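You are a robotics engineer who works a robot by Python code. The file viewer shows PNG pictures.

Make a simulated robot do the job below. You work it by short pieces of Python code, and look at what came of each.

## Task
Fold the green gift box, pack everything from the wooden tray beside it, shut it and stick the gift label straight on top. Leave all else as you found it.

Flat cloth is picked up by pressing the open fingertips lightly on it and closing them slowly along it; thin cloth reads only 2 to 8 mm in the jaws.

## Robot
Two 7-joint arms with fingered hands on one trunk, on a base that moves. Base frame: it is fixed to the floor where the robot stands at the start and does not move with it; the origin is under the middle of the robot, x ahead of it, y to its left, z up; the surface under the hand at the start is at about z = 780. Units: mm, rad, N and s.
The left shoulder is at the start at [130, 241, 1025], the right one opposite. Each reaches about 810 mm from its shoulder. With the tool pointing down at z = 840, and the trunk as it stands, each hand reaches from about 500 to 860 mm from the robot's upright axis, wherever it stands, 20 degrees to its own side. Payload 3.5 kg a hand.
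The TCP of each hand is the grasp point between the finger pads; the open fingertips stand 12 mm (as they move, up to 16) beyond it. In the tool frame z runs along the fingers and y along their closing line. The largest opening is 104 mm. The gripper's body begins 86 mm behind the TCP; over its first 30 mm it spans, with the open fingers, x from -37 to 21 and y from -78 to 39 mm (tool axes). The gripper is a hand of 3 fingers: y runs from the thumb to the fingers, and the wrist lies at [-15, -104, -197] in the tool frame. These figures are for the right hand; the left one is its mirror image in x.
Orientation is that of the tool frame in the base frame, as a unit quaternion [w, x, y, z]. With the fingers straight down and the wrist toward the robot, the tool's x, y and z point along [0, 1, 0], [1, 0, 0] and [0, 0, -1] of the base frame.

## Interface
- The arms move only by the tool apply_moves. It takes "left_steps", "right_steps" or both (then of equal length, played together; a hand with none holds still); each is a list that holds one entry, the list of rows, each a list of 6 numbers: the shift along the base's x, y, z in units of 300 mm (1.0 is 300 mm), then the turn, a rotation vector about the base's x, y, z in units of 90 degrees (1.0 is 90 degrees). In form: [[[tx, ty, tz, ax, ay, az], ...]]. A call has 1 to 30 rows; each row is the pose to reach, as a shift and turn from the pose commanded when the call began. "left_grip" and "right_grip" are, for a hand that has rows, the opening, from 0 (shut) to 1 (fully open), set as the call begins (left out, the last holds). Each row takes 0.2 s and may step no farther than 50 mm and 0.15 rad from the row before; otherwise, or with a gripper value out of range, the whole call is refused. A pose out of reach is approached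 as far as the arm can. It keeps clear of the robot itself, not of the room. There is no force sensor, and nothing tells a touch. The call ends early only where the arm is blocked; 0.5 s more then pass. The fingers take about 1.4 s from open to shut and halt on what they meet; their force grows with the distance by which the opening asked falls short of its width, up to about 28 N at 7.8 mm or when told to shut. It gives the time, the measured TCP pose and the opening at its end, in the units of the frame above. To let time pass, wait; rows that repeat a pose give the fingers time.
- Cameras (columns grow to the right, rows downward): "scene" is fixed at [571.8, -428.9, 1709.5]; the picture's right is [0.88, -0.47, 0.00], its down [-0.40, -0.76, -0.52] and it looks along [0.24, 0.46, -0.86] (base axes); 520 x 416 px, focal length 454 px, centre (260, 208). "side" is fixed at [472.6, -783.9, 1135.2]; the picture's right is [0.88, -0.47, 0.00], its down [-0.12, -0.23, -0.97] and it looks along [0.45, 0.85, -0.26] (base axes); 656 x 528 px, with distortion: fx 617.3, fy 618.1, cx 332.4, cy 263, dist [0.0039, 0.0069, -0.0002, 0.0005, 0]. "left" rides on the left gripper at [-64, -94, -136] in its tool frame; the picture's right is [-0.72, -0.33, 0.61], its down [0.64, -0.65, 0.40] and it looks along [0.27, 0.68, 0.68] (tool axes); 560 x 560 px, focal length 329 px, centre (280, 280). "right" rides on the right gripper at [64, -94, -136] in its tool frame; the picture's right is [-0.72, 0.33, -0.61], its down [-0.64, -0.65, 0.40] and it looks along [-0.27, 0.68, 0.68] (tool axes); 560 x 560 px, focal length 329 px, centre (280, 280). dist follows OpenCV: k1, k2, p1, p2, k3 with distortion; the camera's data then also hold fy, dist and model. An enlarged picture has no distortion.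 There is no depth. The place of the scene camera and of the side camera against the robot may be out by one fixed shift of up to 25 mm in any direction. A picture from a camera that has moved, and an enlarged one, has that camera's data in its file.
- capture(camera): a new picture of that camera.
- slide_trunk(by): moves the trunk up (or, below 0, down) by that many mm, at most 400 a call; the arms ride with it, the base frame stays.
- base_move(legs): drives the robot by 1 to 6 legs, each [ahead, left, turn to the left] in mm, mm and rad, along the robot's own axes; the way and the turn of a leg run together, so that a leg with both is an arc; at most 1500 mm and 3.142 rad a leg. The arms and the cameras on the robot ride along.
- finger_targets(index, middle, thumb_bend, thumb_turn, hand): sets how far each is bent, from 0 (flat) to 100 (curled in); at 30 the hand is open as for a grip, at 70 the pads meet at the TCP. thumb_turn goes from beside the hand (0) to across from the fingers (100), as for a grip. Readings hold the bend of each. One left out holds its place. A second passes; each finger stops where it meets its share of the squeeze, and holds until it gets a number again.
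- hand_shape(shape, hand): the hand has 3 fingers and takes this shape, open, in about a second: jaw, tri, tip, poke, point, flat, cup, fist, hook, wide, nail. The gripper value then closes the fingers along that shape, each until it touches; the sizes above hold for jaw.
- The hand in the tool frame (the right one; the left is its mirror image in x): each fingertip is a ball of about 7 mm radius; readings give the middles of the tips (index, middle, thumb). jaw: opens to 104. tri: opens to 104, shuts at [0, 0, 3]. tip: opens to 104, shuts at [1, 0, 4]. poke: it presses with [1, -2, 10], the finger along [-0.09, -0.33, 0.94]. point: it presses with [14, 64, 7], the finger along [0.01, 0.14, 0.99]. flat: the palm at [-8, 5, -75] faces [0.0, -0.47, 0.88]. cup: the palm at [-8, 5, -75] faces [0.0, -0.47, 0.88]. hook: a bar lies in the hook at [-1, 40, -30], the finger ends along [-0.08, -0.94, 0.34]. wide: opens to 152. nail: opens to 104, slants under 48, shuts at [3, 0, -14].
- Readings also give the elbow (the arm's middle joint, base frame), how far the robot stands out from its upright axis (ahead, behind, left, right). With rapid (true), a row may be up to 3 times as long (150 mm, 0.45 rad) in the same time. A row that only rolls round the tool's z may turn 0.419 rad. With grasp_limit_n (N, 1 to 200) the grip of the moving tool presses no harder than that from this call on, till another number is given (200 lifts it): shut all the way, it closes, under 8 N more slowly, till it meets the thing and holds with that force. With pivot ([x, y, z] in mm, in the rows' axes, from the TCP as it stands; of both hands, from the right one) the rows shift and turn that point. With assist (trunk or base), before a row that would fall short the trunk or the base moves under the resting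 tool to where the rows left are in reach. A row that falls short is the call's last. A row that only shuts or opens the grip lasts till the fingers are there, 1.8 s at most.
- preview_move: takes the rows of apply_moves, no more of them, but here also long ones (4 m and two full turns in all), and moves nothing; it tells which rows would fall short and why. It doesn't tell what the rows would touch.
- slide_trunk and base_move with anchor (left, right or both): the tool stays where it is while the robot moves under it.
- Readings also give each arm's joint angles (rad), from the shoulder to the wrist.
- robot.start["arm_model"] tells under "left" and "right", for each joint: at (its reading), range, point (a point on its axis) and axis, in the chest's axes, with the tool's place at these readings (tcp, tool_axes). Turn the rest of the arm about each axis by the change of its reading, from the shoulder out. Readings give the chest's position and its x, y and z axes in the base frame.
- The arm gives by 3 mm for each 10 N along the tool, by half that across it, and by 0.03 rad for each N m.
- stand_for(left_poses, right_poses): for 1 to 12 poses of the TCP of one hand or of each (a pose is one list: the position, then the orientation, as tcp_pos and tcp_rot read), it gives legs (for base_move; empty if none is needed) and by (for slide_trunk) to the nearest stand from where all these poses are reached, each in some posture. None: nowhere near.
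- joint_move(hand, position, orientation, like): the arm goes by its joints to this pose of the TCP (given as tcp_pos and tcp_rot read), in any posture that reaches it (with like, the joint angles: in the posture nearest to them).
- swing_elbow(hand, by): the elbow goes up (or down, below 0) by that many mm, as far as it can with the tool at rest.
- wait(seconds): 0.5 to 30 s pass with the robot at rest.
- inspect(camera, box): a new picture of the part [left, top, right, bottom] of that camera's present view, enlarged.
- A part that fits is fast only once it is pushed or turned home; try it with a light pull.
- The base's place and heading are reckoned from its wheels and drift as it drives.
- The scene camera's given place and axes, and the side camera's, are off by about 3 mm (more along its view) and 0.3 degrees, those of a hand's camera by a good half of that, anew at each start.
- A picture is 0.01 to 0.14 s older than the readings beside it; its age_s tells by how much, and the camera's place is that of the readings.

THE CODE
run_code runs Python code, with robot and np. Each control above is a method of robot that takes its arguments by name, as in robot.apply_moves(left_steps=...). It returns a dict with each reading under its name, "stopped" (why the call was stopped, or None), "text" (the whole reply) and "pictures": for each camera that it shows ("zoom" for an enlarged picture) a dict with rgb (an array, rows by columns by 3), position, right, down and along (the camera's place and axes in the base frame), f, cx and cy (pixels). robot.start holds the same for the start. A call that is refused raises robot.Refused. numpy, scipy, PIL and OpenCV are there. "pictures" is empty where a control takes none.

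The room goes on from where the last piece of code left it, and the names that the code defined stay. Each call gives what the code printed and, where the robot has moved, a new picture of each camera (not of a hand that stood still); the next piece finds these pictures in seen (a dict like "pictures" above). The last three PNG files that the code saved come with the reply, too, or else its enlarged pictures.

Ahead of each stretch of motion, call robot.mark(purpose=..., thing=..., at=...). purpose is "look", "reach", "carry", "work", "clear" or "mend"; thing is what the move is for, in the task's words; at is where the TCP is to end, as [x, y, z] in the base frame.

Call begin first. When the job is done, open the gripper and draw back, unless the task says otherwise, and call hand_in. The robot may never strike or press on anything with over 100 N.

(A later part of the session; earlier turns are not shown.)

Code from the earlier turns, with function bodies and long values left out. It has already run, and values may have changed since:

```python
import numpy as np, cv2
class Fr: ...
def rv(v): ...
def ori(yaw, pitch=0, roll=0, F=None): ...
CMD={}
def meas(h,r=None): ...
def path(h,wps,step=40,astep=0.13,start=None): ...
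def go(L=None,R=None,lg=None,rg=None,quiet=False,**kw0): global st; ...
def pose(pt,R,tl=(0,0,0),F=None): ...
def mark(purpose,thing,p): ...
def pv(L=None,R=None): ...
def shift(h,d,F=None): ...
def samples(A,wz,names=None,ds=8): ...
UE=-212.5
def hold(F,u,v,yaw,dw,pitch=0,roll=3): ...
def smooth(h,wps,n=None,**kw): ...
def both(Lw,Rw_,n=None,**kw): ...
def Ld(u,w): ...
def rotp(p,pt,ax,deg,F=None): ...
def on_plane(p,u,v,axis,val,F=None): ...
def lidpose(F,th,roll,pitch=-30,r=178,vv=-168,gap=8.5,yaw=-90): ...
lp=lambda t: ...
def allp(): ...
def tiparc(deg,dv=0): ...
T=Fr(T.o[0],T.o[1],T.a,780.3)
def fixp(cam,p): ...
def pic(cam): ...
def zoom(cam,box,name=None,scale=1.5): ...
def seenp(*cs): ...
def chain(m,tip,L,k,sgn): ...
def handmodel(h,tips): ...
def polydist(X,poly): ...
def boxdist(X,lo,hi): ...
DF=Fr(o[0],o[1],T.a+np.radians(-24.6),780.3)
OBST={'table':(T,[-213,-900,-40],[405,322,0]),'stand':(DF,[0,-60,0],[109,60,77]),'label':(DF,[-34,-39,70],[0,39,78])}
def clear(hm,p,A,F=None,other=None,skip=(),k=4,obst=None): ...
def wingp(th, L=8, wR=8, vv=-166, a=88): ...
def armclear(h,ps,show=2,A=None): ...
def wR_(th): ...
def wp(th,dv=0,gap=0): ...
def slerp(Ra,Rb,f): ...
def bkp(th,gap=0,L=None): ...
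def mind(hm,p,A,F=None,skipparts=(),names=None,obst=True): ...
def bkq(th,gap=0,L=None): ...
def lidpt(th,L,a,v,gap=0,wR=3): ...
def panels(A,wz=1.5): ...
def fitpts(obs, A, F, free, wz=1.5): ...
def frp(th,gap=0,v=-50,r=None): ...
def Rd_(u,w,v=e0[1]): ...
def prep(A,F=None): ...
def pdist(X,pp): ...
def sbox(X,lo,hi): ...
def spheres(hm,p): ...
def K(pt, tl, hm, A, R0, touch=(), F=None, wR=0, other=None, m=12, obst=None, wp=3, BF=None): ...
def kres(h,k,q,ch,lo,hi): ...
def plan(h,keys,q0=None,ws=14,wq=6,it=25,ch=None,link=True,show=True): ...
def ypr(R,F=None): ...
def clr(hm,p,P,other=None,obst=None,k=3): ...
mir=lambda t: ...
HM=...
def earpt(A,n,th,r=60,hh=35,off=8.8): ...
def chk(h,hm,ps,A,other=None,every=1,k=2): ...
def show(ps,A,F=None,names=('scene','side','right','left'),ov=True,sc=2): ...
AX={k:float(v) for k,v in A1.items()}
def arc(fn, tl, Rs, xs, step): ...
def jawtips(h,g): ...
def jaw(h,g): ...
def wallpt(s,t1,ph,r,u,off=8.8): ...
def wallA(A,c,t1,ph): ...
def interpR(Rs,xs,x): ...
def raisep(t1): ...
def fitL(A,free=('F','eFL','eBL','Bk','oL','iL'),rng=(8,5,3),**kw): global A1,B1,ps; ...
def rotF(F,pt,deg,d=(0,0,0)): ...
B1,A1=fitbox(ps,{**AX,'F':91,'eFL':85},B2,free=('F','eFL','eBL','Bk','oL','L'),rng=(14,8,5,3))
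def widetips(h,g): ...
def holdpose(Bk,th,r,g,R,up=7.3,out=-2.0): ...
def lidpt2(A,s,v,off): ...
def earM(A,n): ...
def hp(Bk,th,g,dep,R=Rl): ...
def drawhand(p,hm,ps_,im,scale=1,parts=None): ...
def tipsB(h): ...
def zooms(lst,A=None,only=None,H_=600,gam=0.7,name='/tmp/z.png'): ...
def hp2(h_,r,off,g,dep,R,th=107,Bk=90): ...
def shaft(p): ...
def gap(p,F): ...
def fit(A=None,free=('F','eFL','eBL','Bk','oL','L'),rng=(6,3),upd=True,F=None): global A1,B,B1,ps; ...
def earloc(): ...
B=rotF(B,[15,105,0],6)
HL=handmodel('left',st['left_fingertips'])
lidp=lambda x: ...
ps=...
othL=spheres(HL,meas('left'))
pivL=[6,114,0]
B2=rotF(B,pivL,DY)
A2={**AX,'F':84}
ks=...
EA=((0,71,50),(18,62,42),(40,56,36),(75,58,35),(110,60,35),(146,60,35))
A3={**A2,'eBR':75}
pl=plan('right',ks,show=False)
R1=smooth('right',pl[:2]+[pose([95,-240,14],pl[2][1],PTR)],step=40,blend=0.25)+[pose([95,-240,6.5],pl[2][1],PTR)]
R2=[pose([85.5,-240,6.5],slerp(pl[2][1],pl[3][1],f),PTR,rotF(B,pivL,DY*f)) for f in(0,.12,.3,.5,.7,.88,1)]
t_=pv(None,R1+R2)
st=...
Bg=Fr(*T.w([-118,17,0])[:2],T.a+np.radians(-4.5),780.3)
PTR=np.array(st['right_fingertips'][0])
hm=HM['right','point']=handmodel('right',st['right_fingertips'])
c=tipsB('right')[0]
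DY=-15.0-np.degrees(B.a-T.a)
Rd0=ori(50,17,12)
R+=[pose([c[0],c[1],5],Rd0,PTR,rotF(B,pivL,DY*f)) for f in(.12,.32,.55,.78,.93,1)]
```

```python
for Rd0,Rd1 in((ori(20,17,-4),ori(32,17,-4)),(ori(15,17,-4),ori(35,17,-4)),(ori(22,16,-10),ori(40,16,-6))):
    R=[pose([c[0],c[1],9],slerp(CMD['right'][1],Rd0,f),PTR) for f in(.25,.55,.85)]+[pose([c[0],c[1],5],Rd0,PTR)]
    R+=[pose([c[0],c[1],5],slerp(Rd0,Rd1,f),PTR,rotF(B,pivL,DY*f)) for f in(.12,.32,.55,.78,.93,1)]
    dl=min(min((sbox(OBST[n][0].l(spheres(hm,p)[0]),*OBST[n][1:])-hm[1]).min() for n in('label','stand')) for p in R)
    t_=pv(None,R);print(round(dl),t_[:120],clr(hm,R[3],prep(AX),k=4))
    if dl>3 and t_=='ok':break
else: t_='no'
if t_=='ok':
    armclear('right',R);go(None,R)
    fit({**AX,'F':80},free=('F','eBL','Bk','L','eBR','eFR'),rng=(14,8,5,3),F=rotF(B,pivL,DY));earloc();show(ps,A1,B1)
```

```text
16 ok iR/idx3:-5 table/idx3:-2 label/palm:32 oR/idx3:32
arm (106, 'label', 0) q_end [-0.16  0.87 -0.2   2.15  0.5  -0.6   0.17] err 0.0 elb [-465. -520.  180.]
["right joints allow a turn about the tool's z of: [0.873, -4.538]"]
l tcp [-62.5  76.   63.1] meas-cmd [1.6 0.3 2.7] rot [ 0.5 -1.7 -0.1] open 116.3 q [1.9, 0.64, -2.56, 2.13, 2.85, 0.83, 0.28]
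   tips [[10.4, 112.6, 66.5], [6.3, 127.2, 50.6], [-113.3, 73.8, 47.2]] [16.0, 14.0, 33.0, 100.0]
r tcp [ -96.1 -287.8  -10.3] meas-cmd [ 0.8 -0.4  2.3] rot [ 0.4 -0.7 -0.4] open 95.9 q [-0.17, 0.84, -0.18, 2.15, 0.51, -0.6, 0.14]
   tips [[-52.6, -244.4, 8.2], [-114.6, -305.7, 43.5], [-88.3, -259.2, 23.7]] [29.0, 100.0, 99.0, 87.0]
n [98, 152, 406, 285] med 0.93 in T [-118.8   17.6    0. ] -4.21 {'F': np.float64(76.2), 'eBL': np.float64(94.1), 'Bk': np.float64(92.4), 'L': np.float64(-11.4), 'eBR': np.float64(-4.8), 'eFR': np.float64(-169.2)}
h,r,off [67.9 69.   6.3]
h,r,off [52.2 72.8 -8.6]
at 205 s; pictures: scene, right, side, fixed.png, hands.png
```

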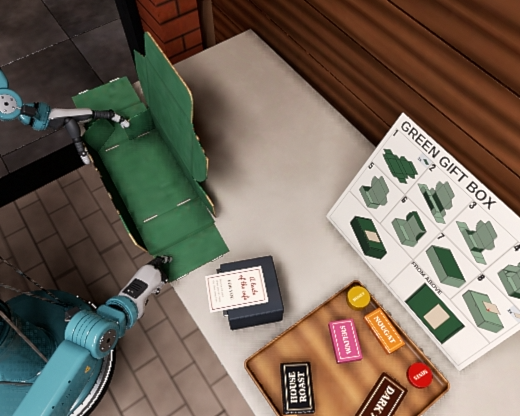

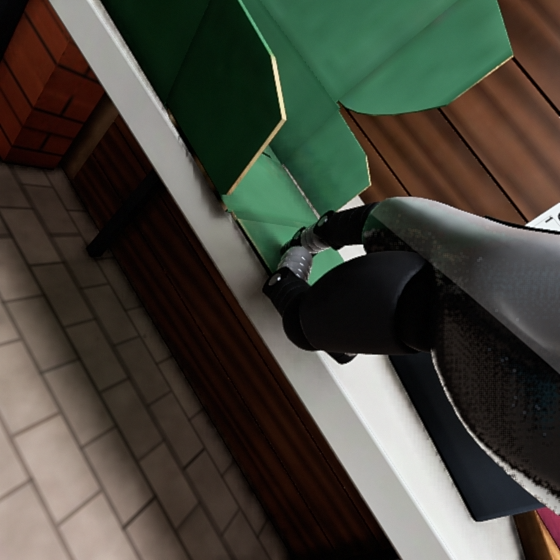

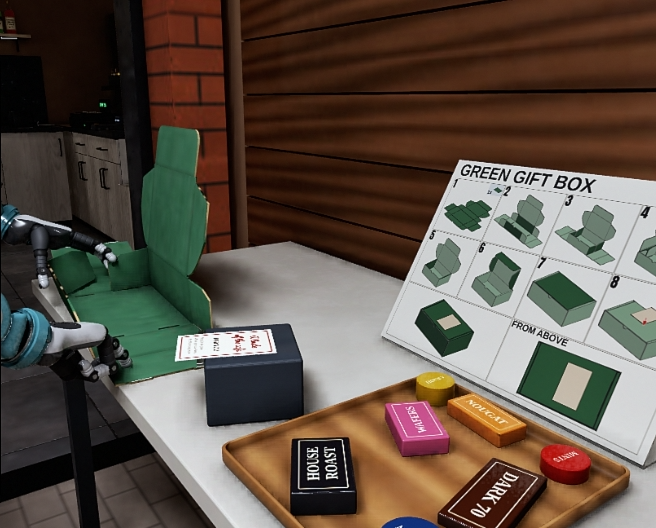

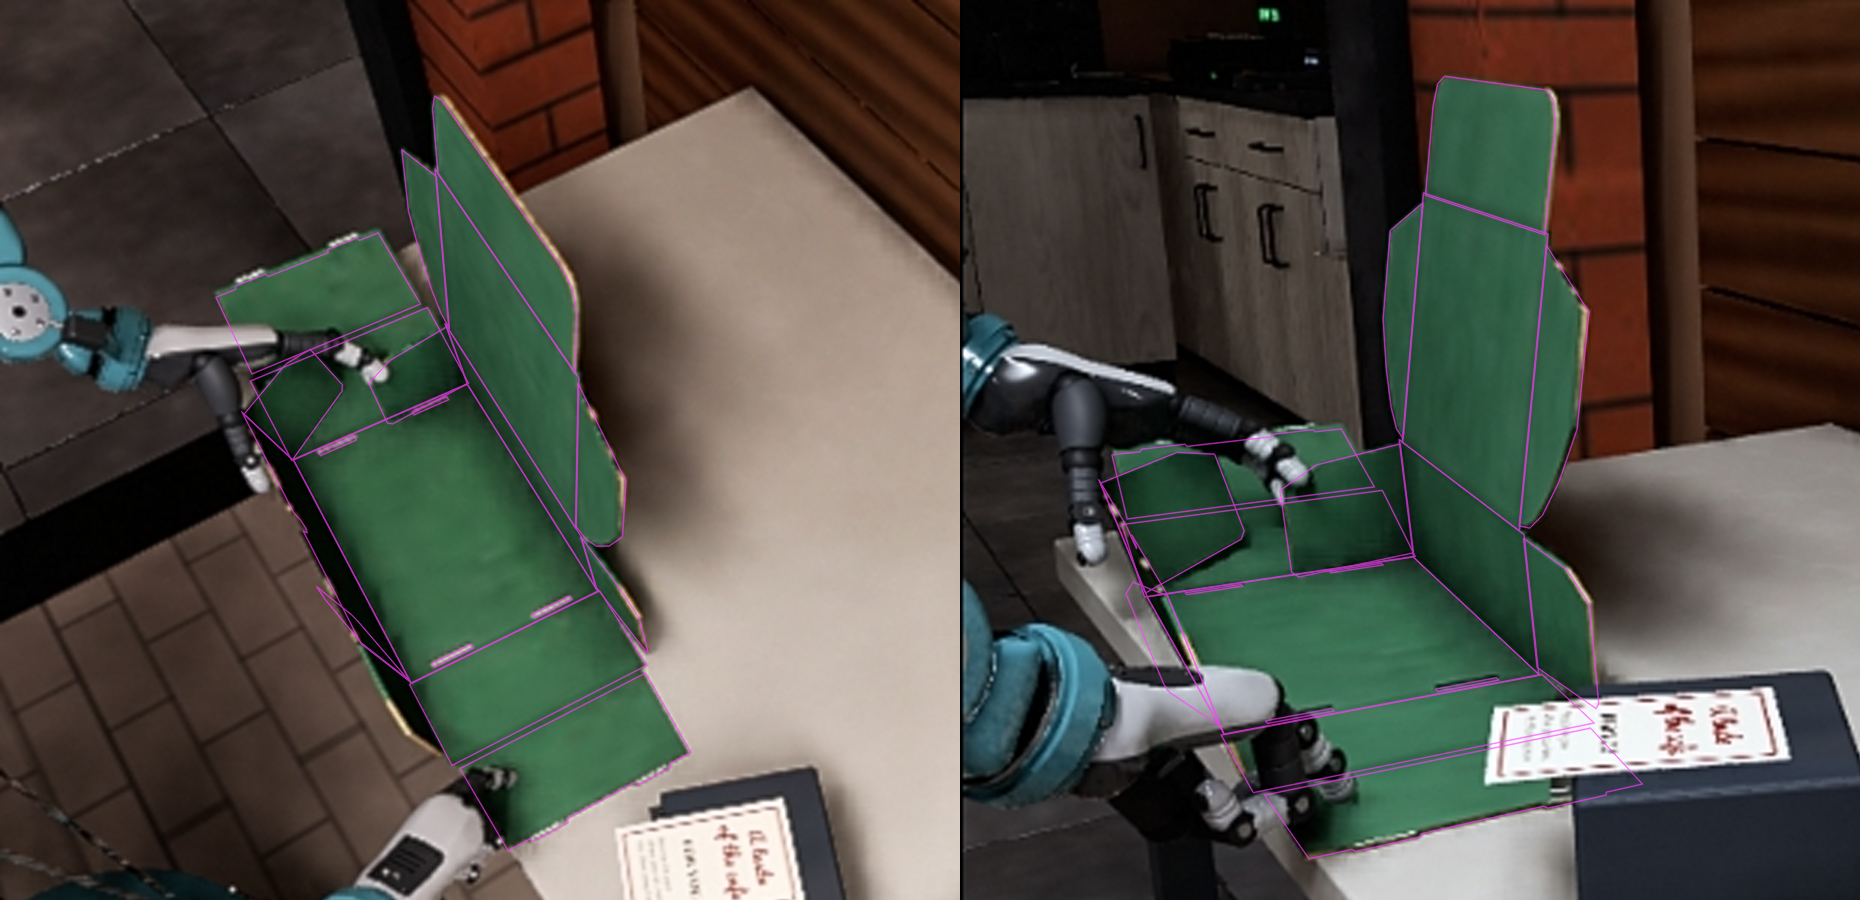

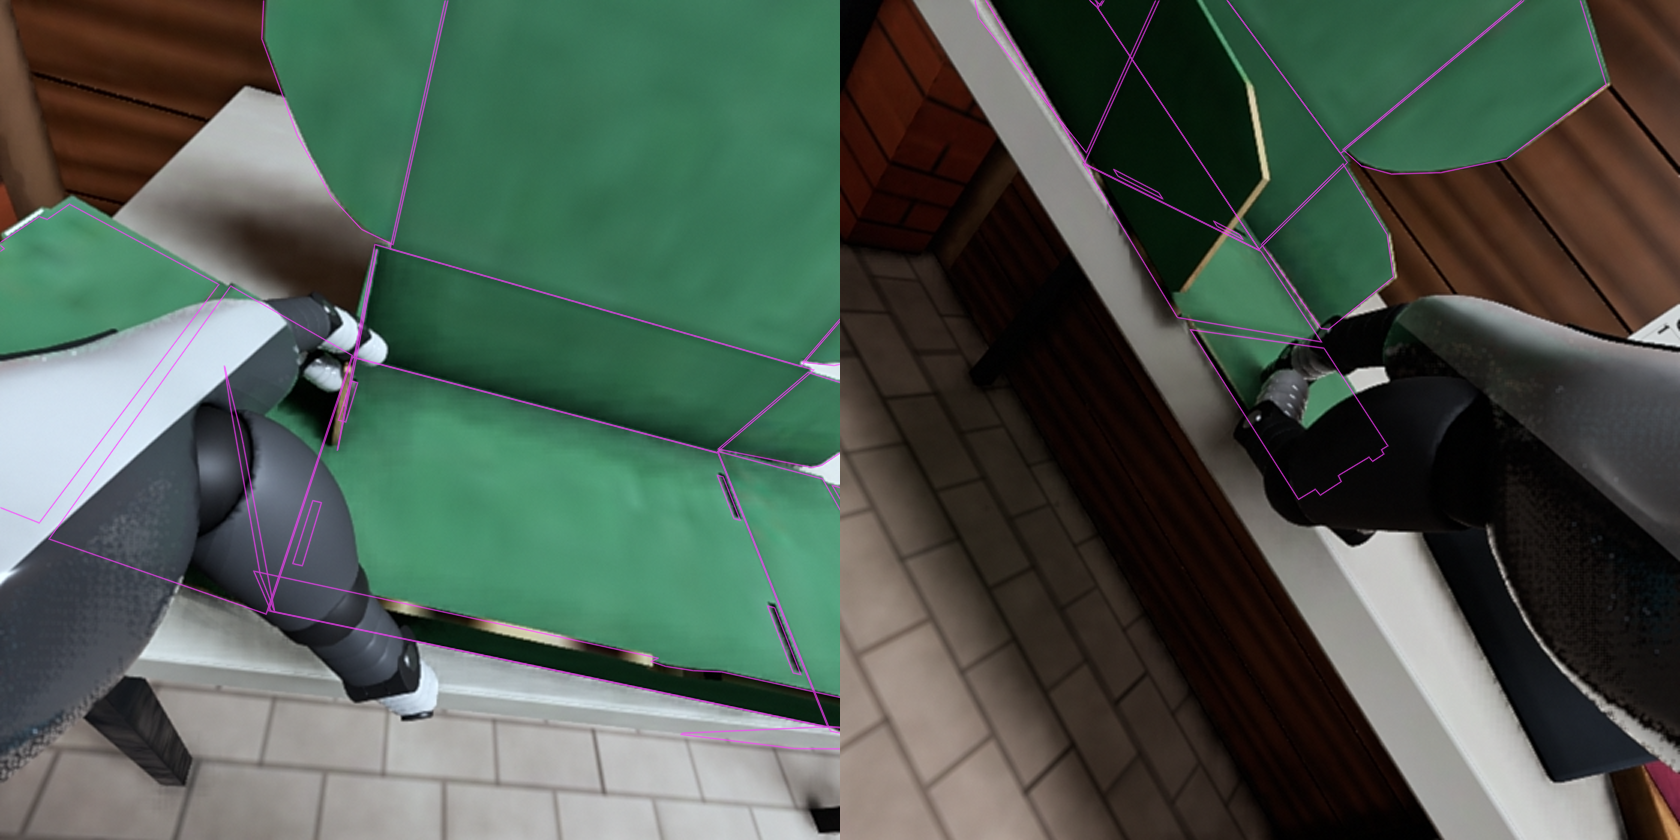

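```python
AX.update(F=76,eFR=-1,Bk=92,L=-11,eBR=-5,eBL=94.5)
DY=-14.0-np.degrees(B.a-T.a);B2=rotF(B,pivL,DY);A2={**AX,'F':80}
ks=[K([-45,-246,35],PTR,hm,AX,CMD['right'][1],other=othL),K([50,-240,55],PTR,hm,AX,ori(25,5,10),other=othL),K([108,-215,45],PTR,hm,AX,ori(25,0,25),other=othL),
    K(earpt(AX,'eBR',-5,42,30,18),PTR,hm,AX,ori(25,-5,35),other=othL),K(earpt(AX,'eBR',-5,42,30),PTR,hm,AX,ori(25,-5,35),('eBR',),other=othL),
    K(earpt(AX,'eBR',-3,42,30),PTR,hm,A2,ori(25,-5,35,B2),('eBR',),other=othL,F=B2,BF=B2)]
pl=plan('right',ks)
R1=[shift('right',[0,0,12])];R1+=smooth('right',pl[:4],start=R1[0],step=38,blend=0.2)
R2=[pose(earpt(AX,'eBR',-5+2*f,42,30),slerp(pl[4][1],pl[5][1],f),PTR,rotF(B,pivL,DY*f)) for f in(0,.2,.42,.65,.85,1)]
chk('right',hm,R1,AX,every=1);armclear('right',R1+R2);t_=pv(None,R1+R2);print(t_,len(R1))
```

```text
0 [ -45. -246.   35.] ypr [25, 6, 17] e0 [ 0.   0.9 -0.1  2.1  1.1 -0.9  0.2] iR/idx3:25 table/idx3:28 label/mid1:37
1 [  50. -240.   55.] ypr [22, 5, 22] e0 [ 0.4  0.8 -0.3  1.8  1.2 -1.   0.1] label/mid3:18 stand/mid1:19 eBR/idx3:43
2 [ 108. -215.   45.] ypr [22, 2, 28] e0 [ 0.7  0.7 -0.4  1.4  1.3 -1.  -0. ] eBR/idx3:16 stand/palm:19 label/palm:20
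3 [ 102. -165.   32.] ypr [25, -1, 35] e1 [ 0.8  0.6 -0.5  1.3  1.4 -1.1 -0. ] eBR/th3:-3 stand/flange:14 label/flange:20
4 [  93. -166.   32.] ypr [28, -8, 35] e0 [ 0.9  0.6 -0.6  1.2  1.4 -1.2  0. ] eBR/idx3:-0 oR/idx3:23 table/idx3:25
5 [  43. -176.   32.] ypr [27, -7, 35] e0 [ 0.7  0.7 -0.6  1.5  1.4 -1.1  0.1] eBR/idx3:-1 label/palm:18 oR/idx3:23
  r 0 [ -96. -287.   -1.] iR/idx3:7 table/idx3:10
  r 1 [ -96. -286.    4.] iR/idx3:10 table/idx3:13
  r 2 [ -96. -286.   11.] iR/idx3:16 table/idx3:19
  r 3 [ -96. -285.   19.] iR/idx3:21 table/idx3:24
  r 4 [ -83. -283.   27.] iR/idx3:27 label/mid1:28
  r 5 [ -49. -280.   34.] label/palm:15 iR/idx3:35
  r 6 [ -15. -276.   41.] label/mid3:14 stand/mid1:19
  r 7 [  18. -266.   41.] stand/mid3:18 eBR/idx3:23
  r 8 [  49. -250.   36.] eBR/idx3:11 stand/palm:20
  r 9 [  51. -217.   28.] eBR/th3:-3 stand/palm:13
  r 10 [  50. -201.   25.] eBR/th3:-3 stand/flange:14
arm (40, 'label', 10) q_end [ 0.69  0.71 -0.54  1.53  1.38 -1.13  0.12] err 0.0 elb [-290. -466.  183.]
ok 11
at 205 s; pictures: scene, side
```

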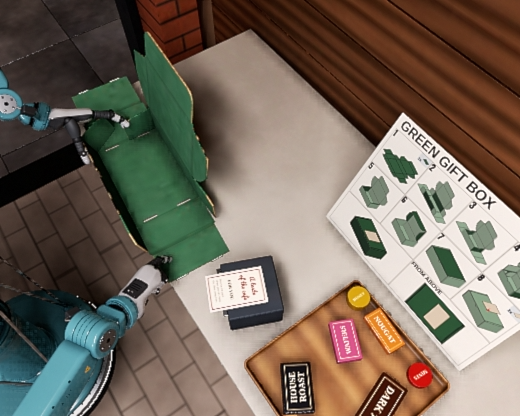

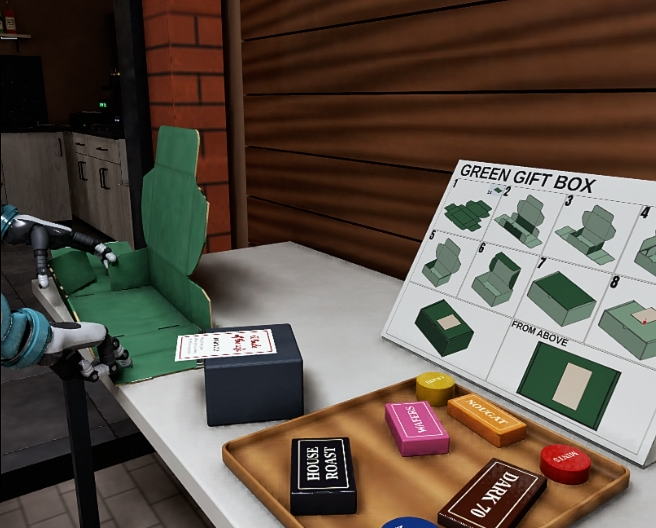

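```python
rr,hh=45,52
ks=[K([-40,-244,40],PTR,hm,AX,CMD['right'][1],other=othL),K([50,-238,60],PTR,hm,AX,ori(25,5,10),other=othL),K([108,-216,58],PTR,hm,AX,ori(25,0,25),other=othL),
    K(earpt(AX,'eBR',-5,rr,hh,17),PTR,hm,AX,ori(25,-5,35),other=othL),K(earpt(AX,'eBR',-5,rr,hh),PTR,hm,AX,ori(25,-5,35),('eBR',),other=othL),
    K(earpt(AX,'eBR',-3,rr,hh),PTR,hm,A2,ori(25,-5,35,B2),('eBR',),other=othL,F=B2,BF=B2)]
pl=plan('right',ks)
R1=smooth('right',[shift('right',[0,0,14])]+pl[:4],step=38,blend=0.15)
R2=[pose(earpt(AX,'eBR',-5+2*f,rr,hh),slerp(pl[4][1],pl[5][1],f),PTR,rotF(B,pivL,DY*f)) for f in(0,.2,.42,.65,.85,1)]
P_=prep(AX)
def mind2(hm,ps_,P_,skip=()): 
    o={}
    for i,p in enumerate(ps_):
        X,r=spheres(hm,p)
        for pp in P_:
            d=pdist(X,pp)-r
            if pp[0] not in skip and d.min()<o.get(pp[0],(1e9,))[0]:o[pp[0]]=(round(d.min()),hm[2][d.argmin()],i)
        for n,(Fo,l_,h_) in OBST.items():
            d=sbox(Fo.l(X),l_,h_)-r
            if n not in skip and d.min()<o.get(n,(1e9,))[0]:o[n]=(round(d.min()),hm[2][d.argmin()],i)
    return sorted(o.items(),key=lambda x:x[1][0])[:5]
m_=mind2(hm,R1[1:],P_);print(m_);t_=pv(None,R1+R2);print(t_,len(R1))
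if t_=='ok' and m_[0][1][0]>=2:
    mark('reach','green gift box',R1[-1]);go(None,R1,quiet=True);mark('work','green gift box',R2[-1]);go(None,R2)
    ps=allp();show(ps,A2,B2)
```

```text
0 [ -40. -244.   40.] ypr [30, 6, 7] e0 [ 0.1  1.  -0.2  2.1  0.9 -0.9  0.2] iR/idx3:30 table/idx3:33 oR/idx3:44
1 [  50. -238.   60.] ypr [27, 5, 9] e0 [ 0.5  0.8 -0.4  1.8  1.  -1.1  0.1] label/mid2:24 stand/mid2:28 eBR/idx3:42
2 [ 108. -216.   58.] ypr [26, 3, 12] e0 [ 0.8  0.7 -0.5  1.6  1.  -1.1  0.1] eBR/idx3:17 stand/mid2:46 wR/idx1:50
3 [ 101. -168.   54.] ypr [28, 0, 15] e0 [ 0.8  0.6 -0.6  1.5  1.1 -1.1  0.1] eBR/th3:3 wR/idx1:12 Bk/idx3:38
4 [  92. -169.   54.] ypr [29, -4, 17] e0 [ 0.9  0.6 -0.7  1.5  1.1 -1.2  0.1] eBR/idx3:-0 wR/idx1:12 Bk/idx3:36
5 [  41. -179.   54.] ypr [31, -6, 18] e0 [ 0.8  0.8 -0.6  1.7  1.2 -1.2  0.2] eBR/idx3:-2 wR/palm:12 Bk/idx3:36
[('eBR', (3, 'th3', 7)), ('wR', (12, 'idx1', 7)), ('label', (20, 'mid2', 3)), ('iR', (21, 'idx3', 0)), ('table', (24, 'idx3', 0))]
ok 9
["right joints allow a turn about the tool's z of: [2.793, -1.571]"]
l tcp [-62.6  76.4  62.9] meas-cmd [1.4 0.2 2.5] rot [ 0.6 -1.6 -0.2] open 116.4 q [1.9, 0.64, -2.56, 2.13, 2.85, 0.83, 0.28]
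   tips [[10.3, 113.2, 66.2], [6.9, 128.2, 50.2], [-113.4, 74.2, 47.1]] [16.0, 14.0, 33.0, 100.0]
r tcp [  -4.3 -223.    57. ] meas-cmd [1.  0.2 1.2] rot [ 0.  -0.2 -0.2] open 96.1 q [0.73, 0.68, -0.5, 1.69, 1.1, -1.3, 0.15]
   tips [[41.6, -179.5, 55.3], [8.0, -247.5, 110.0], [20.3, -197.7, 85.1]] [29.0, 100.0, 99.0, 87.0]
at 209 s; pictures: scene, right, side, fixed.png, hands.png
```

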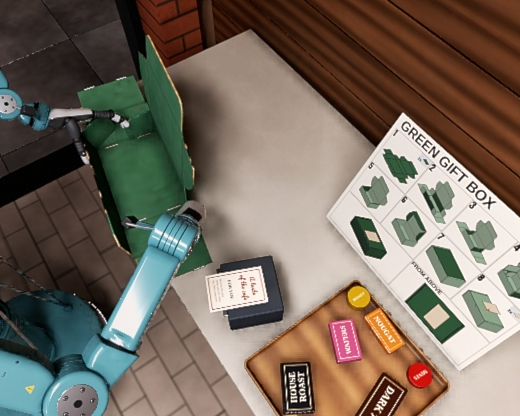

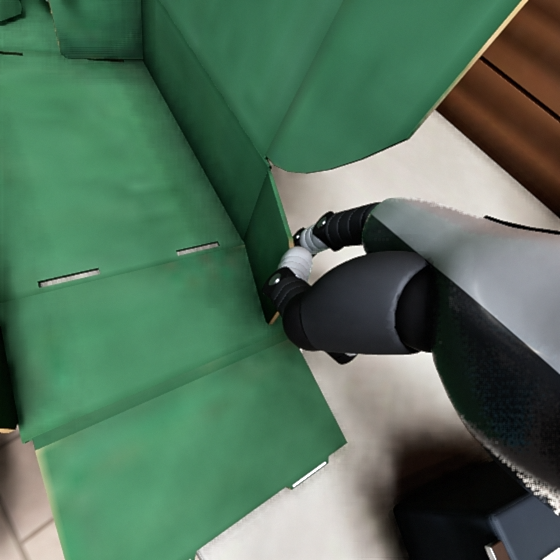

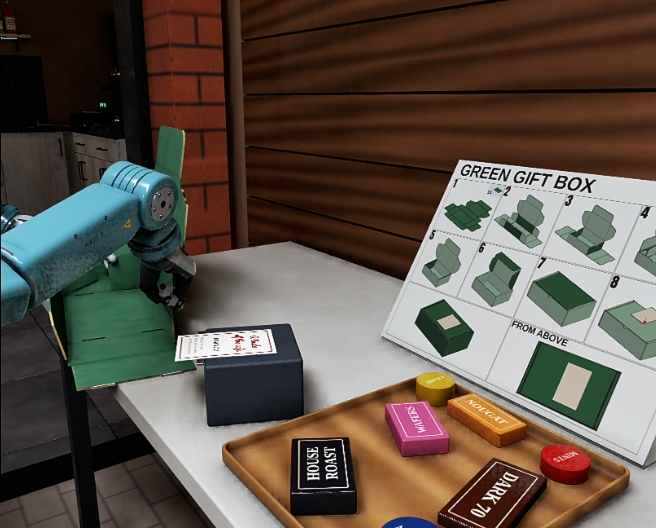

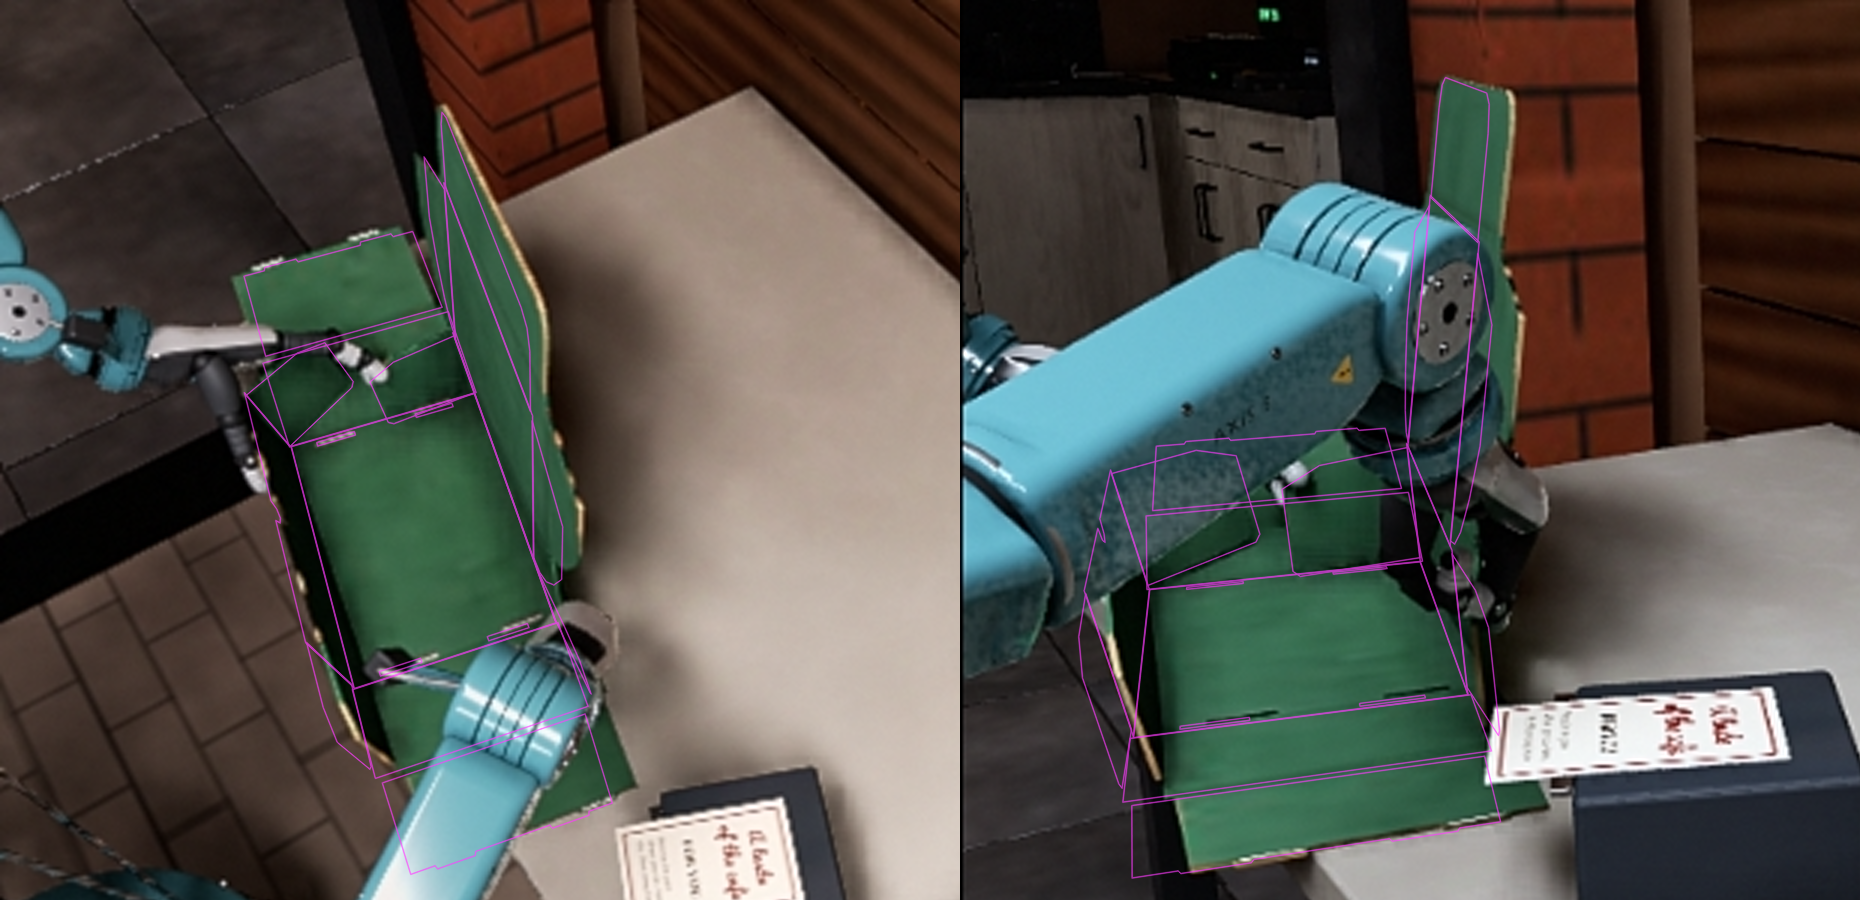

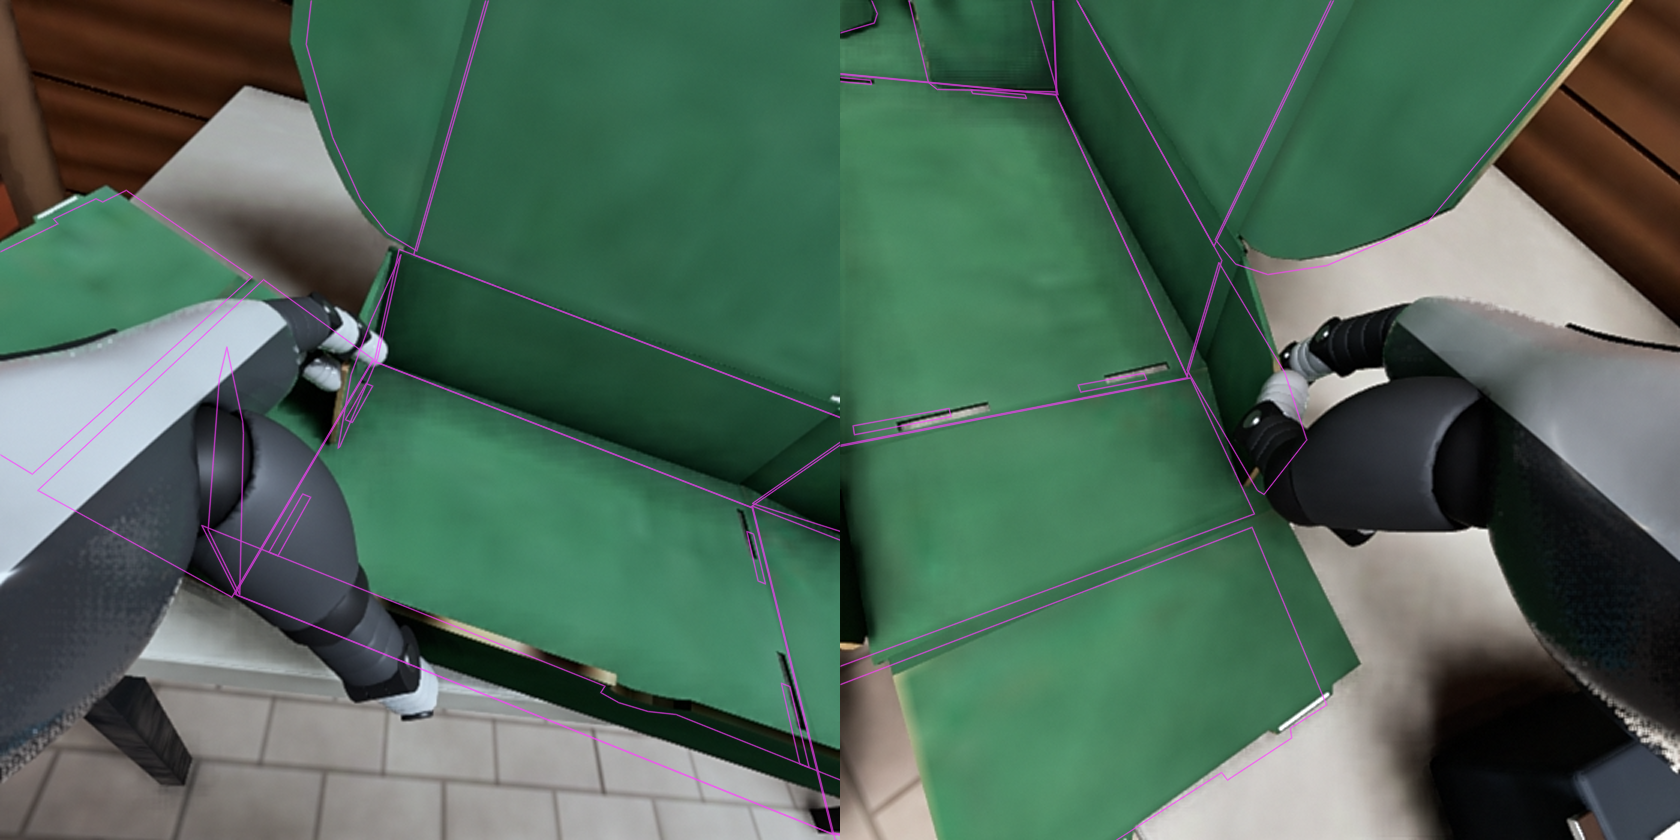

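```python
fit({**AX,'F':78,'eBR':15},free=('F','eBL','Bk','L','eBR'),rng=(12,7,4,3),F=rotF(B,pivL,DY*0.7));earloc()
AX.update({k:float(A1[k]) for k in('F','eBL','Bk','L','eBR')})
t0_=tipsB('right')[0];l=(np.linalg.inv(earM(AX,'eBR'))@np.r_[t0_,1])[:3];print(l[0]-81.5,-l[1]-124.5,l[2]-1.5,'overhang',UE-T.l(B.w([-77,-238,0]))[0])
ks=[];EB=((40,50,50),(70,56,44),(108,60,38),(146,60,36))
for th,r,h_ in EB: ks.append(K(earpt(AX,'eBR',th,r,h_),PTR,hm,{**AX,'eBR':th},ori(45,5,20),('eBR',),other=othL))
A3={**AX,'eBR':76}
ks.append(K([12,-150,52],PTR,hm,{**AX,'eBR':80},ori(55,20,15),('eBR',),other=othL))
ks.append(K([-70,-228,52],PTR,hm,A3,ori(55,25,10),other=othL))
ks.append(K([-116,-212,50],PTR,hm,A3,ori(55,30,5),other=othL))
EA=((-1,71,50),(18,62,42),(40,56,36),(75,58,35),(110,60,35),(146,60,35))
for th,r,h_ in EA: ks.append(K(earpt({**A3,'F':AX['F']+(th>0)*4},'eFR',th,r,h_),PTR,hm,{**A3,'eFR':th,'F':AX['F']+(th>0)*4},ori(60,35,5),('eFR',),other=othL))
pl=plan('right',ks)
```

```text
n [68, 149, 389, 324] med 1.12 in T [-131.1   22.8   -0. ] -10.88 {'F': np.float64(78.1), 'eBL': np.float64(94.8), 'Bk': np.float64(89.5), 'L': np.float64(-7.4), 'eBR': np.float64(13.4)}
h,r,off [64.2 72.8  7.6]
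h,r,off [48.  76.5 -7.3]
53.713899512796814 51.76077414042834 -5.439429206596685 overhang 39.145793128734994
0 [  56. -168.   52.] ypr [49, 7, 15] e0 [ 0.6  0.7 -0.4  1.7  1.2 -1.1 -0.2] eBR/idx3:-0 wR/idx1:32 Bk/idx3:41
1 [  32. -152.   46.] ypr [52, 10, 14] e0 [ 0.5  0.7 -0.4  1.8  1.2 -1.1 -0.3] eBR/idx3:0 oR/idx3:36 table/idx3:39
2 [  22. -114.   40.] ypr [55, 14, 13] e0 [ 0.5  0.6 -0.4  1.8  1.1 -1.  -0.3] eBR/idx3:-0 base/idx3:30 oR/idx3:32
3 [ 41. -80.  38.] ypr [58, 17, 11] e0 [ 0.5  0.5 -0.4  1.7  1.1 -1.  -0.5] eBR/idx3:0 wR/mid1:24 base/idx3:28
4 [  12. -150.   52.] ypr [61, 19, 8] e0 [ 0.3  0.6 -0.2  1.8  1.3 -1.  -0.6] eBR/idx3:4 oR/idx3:42 label/palm:44
5 [ -70. -228.   52.] ypr [64, 18, 6] e0 [-0.1  0.8  0.1  2.   1.5 -1.  -0.8] eFR/idx3:25 iR/idx3:42 oR/idx3:46
6 [-116. -212.   50.] ypr [68, 21, 4] e0 [-0.2  0.8  0.1  2.2  1.5 -0.9 -0.9] eFR/idx3:15 oR/idx3:50 iR/idx3:52
7 [-102. -195.   48.] ypr [70, 23, 1] e0 [-0.2  0.8 -0.   2.1  1.5 -0.9 -0.9] eFR/idx2:-2 oR/idx3:42 iR/idx3:46
8 [ -77. -186.   45.] ypr [72, 24, 0] e0 [-0.   0.8 -0.1  2.   1.5 -0.9 -1. ] eFR/idx3:-0 oR/idx3:34 iR/idx3:42
9 [ -58. -173.   41.] ypr [74, 24, 0] e0 [ 0.1  0.8 -0.2  1.9  1.5 -0.9 -1. ] eFR/idx3:-0 oR/idx3:31 table/idx3:35
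10 [ -33. -148.   44.] ypr [76, 24, -1] e0 [ 0.3  0.7 -0.3  1.8  1.5 -0.9 -1. ] eFR/idx3:-0 eBR/idx3:30 oR/idx3:33
11 [ -28. -112.   44.] ypr [79, 25, -1] e0 [ 0.4  0.6 -0.4  1.8  1.5 -0.9 -1. ] eFR/idx3:-0 eBR/mid1:23 base/idx3:34
12 [-46. -80.  42.] ypr [82, 25, 0] e0 [ 0.4  0.6 -0.5  1.8  1.5 -0.9 -1. ] eFR/idx3:-0 F/th2:11 eBR/mid1:24
at 209 s; pictures: none, as the robot has not moved
```

```python
R=path('right',pl[:4],step=17)
t_=pv(None,R);print(t_,len(R))
if t_=='ok':
    go(None,R);fit({**AX,'eBR':143},free=('F','eBL','Bk','L','eBR'),rng=(12,7,4,3));earloc();show(ps,A1,B1)
```

```text
ok 11
["right joints allow a turn about the tool's z of: [2.269, -2.618]"]
l tcp [-57.6  66.1  62.8] meas-cmd [1.8 0.6 2.4] rot [ 0.8 -1.6  0. ] open 115.3 q [1.9, 0.64, -2.56, 2.13, 2.86, 0.83, 0.28]
   tips [[10.4, 111.4, 66.2], [5.9, 126.3, 51.3], [-106.2, 58.3, 47.1]] [16.0, 14.0, 33.0, 100.0]
r tcp [  20.9 -138.9   17.8] meas-cmd [-0.2 -1.9  1. ] rot [-0.2 -0.   0.1] open 0.2 q [0.57, 0.55, -0.53, 1.67, 1.17, -0.91, -0.41]
   tips [[41.7, -80.6, 39.8], [25.4, -169.2, 69.0], [20.9, -114.1, 55.5]] [28.0, 100.0, 99.0, 87.0]
n [80, 169, 406, 311] med 0.85 in T [-130.7   24.6   -0. ] -10.64 {'F': np.float64(78.6), 'eBL': np.float64(96.2), 'Bk': np.float64(93.3), 'L': np.float64(-12.7), 'eBR': np.float64(147.4)}
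h,r,off [68.7 68.1  7.7]
h,r,off [54.  71.8 -7.7]
at 212 s; pictures: scene, right, side, fixed.png, hands.png
```

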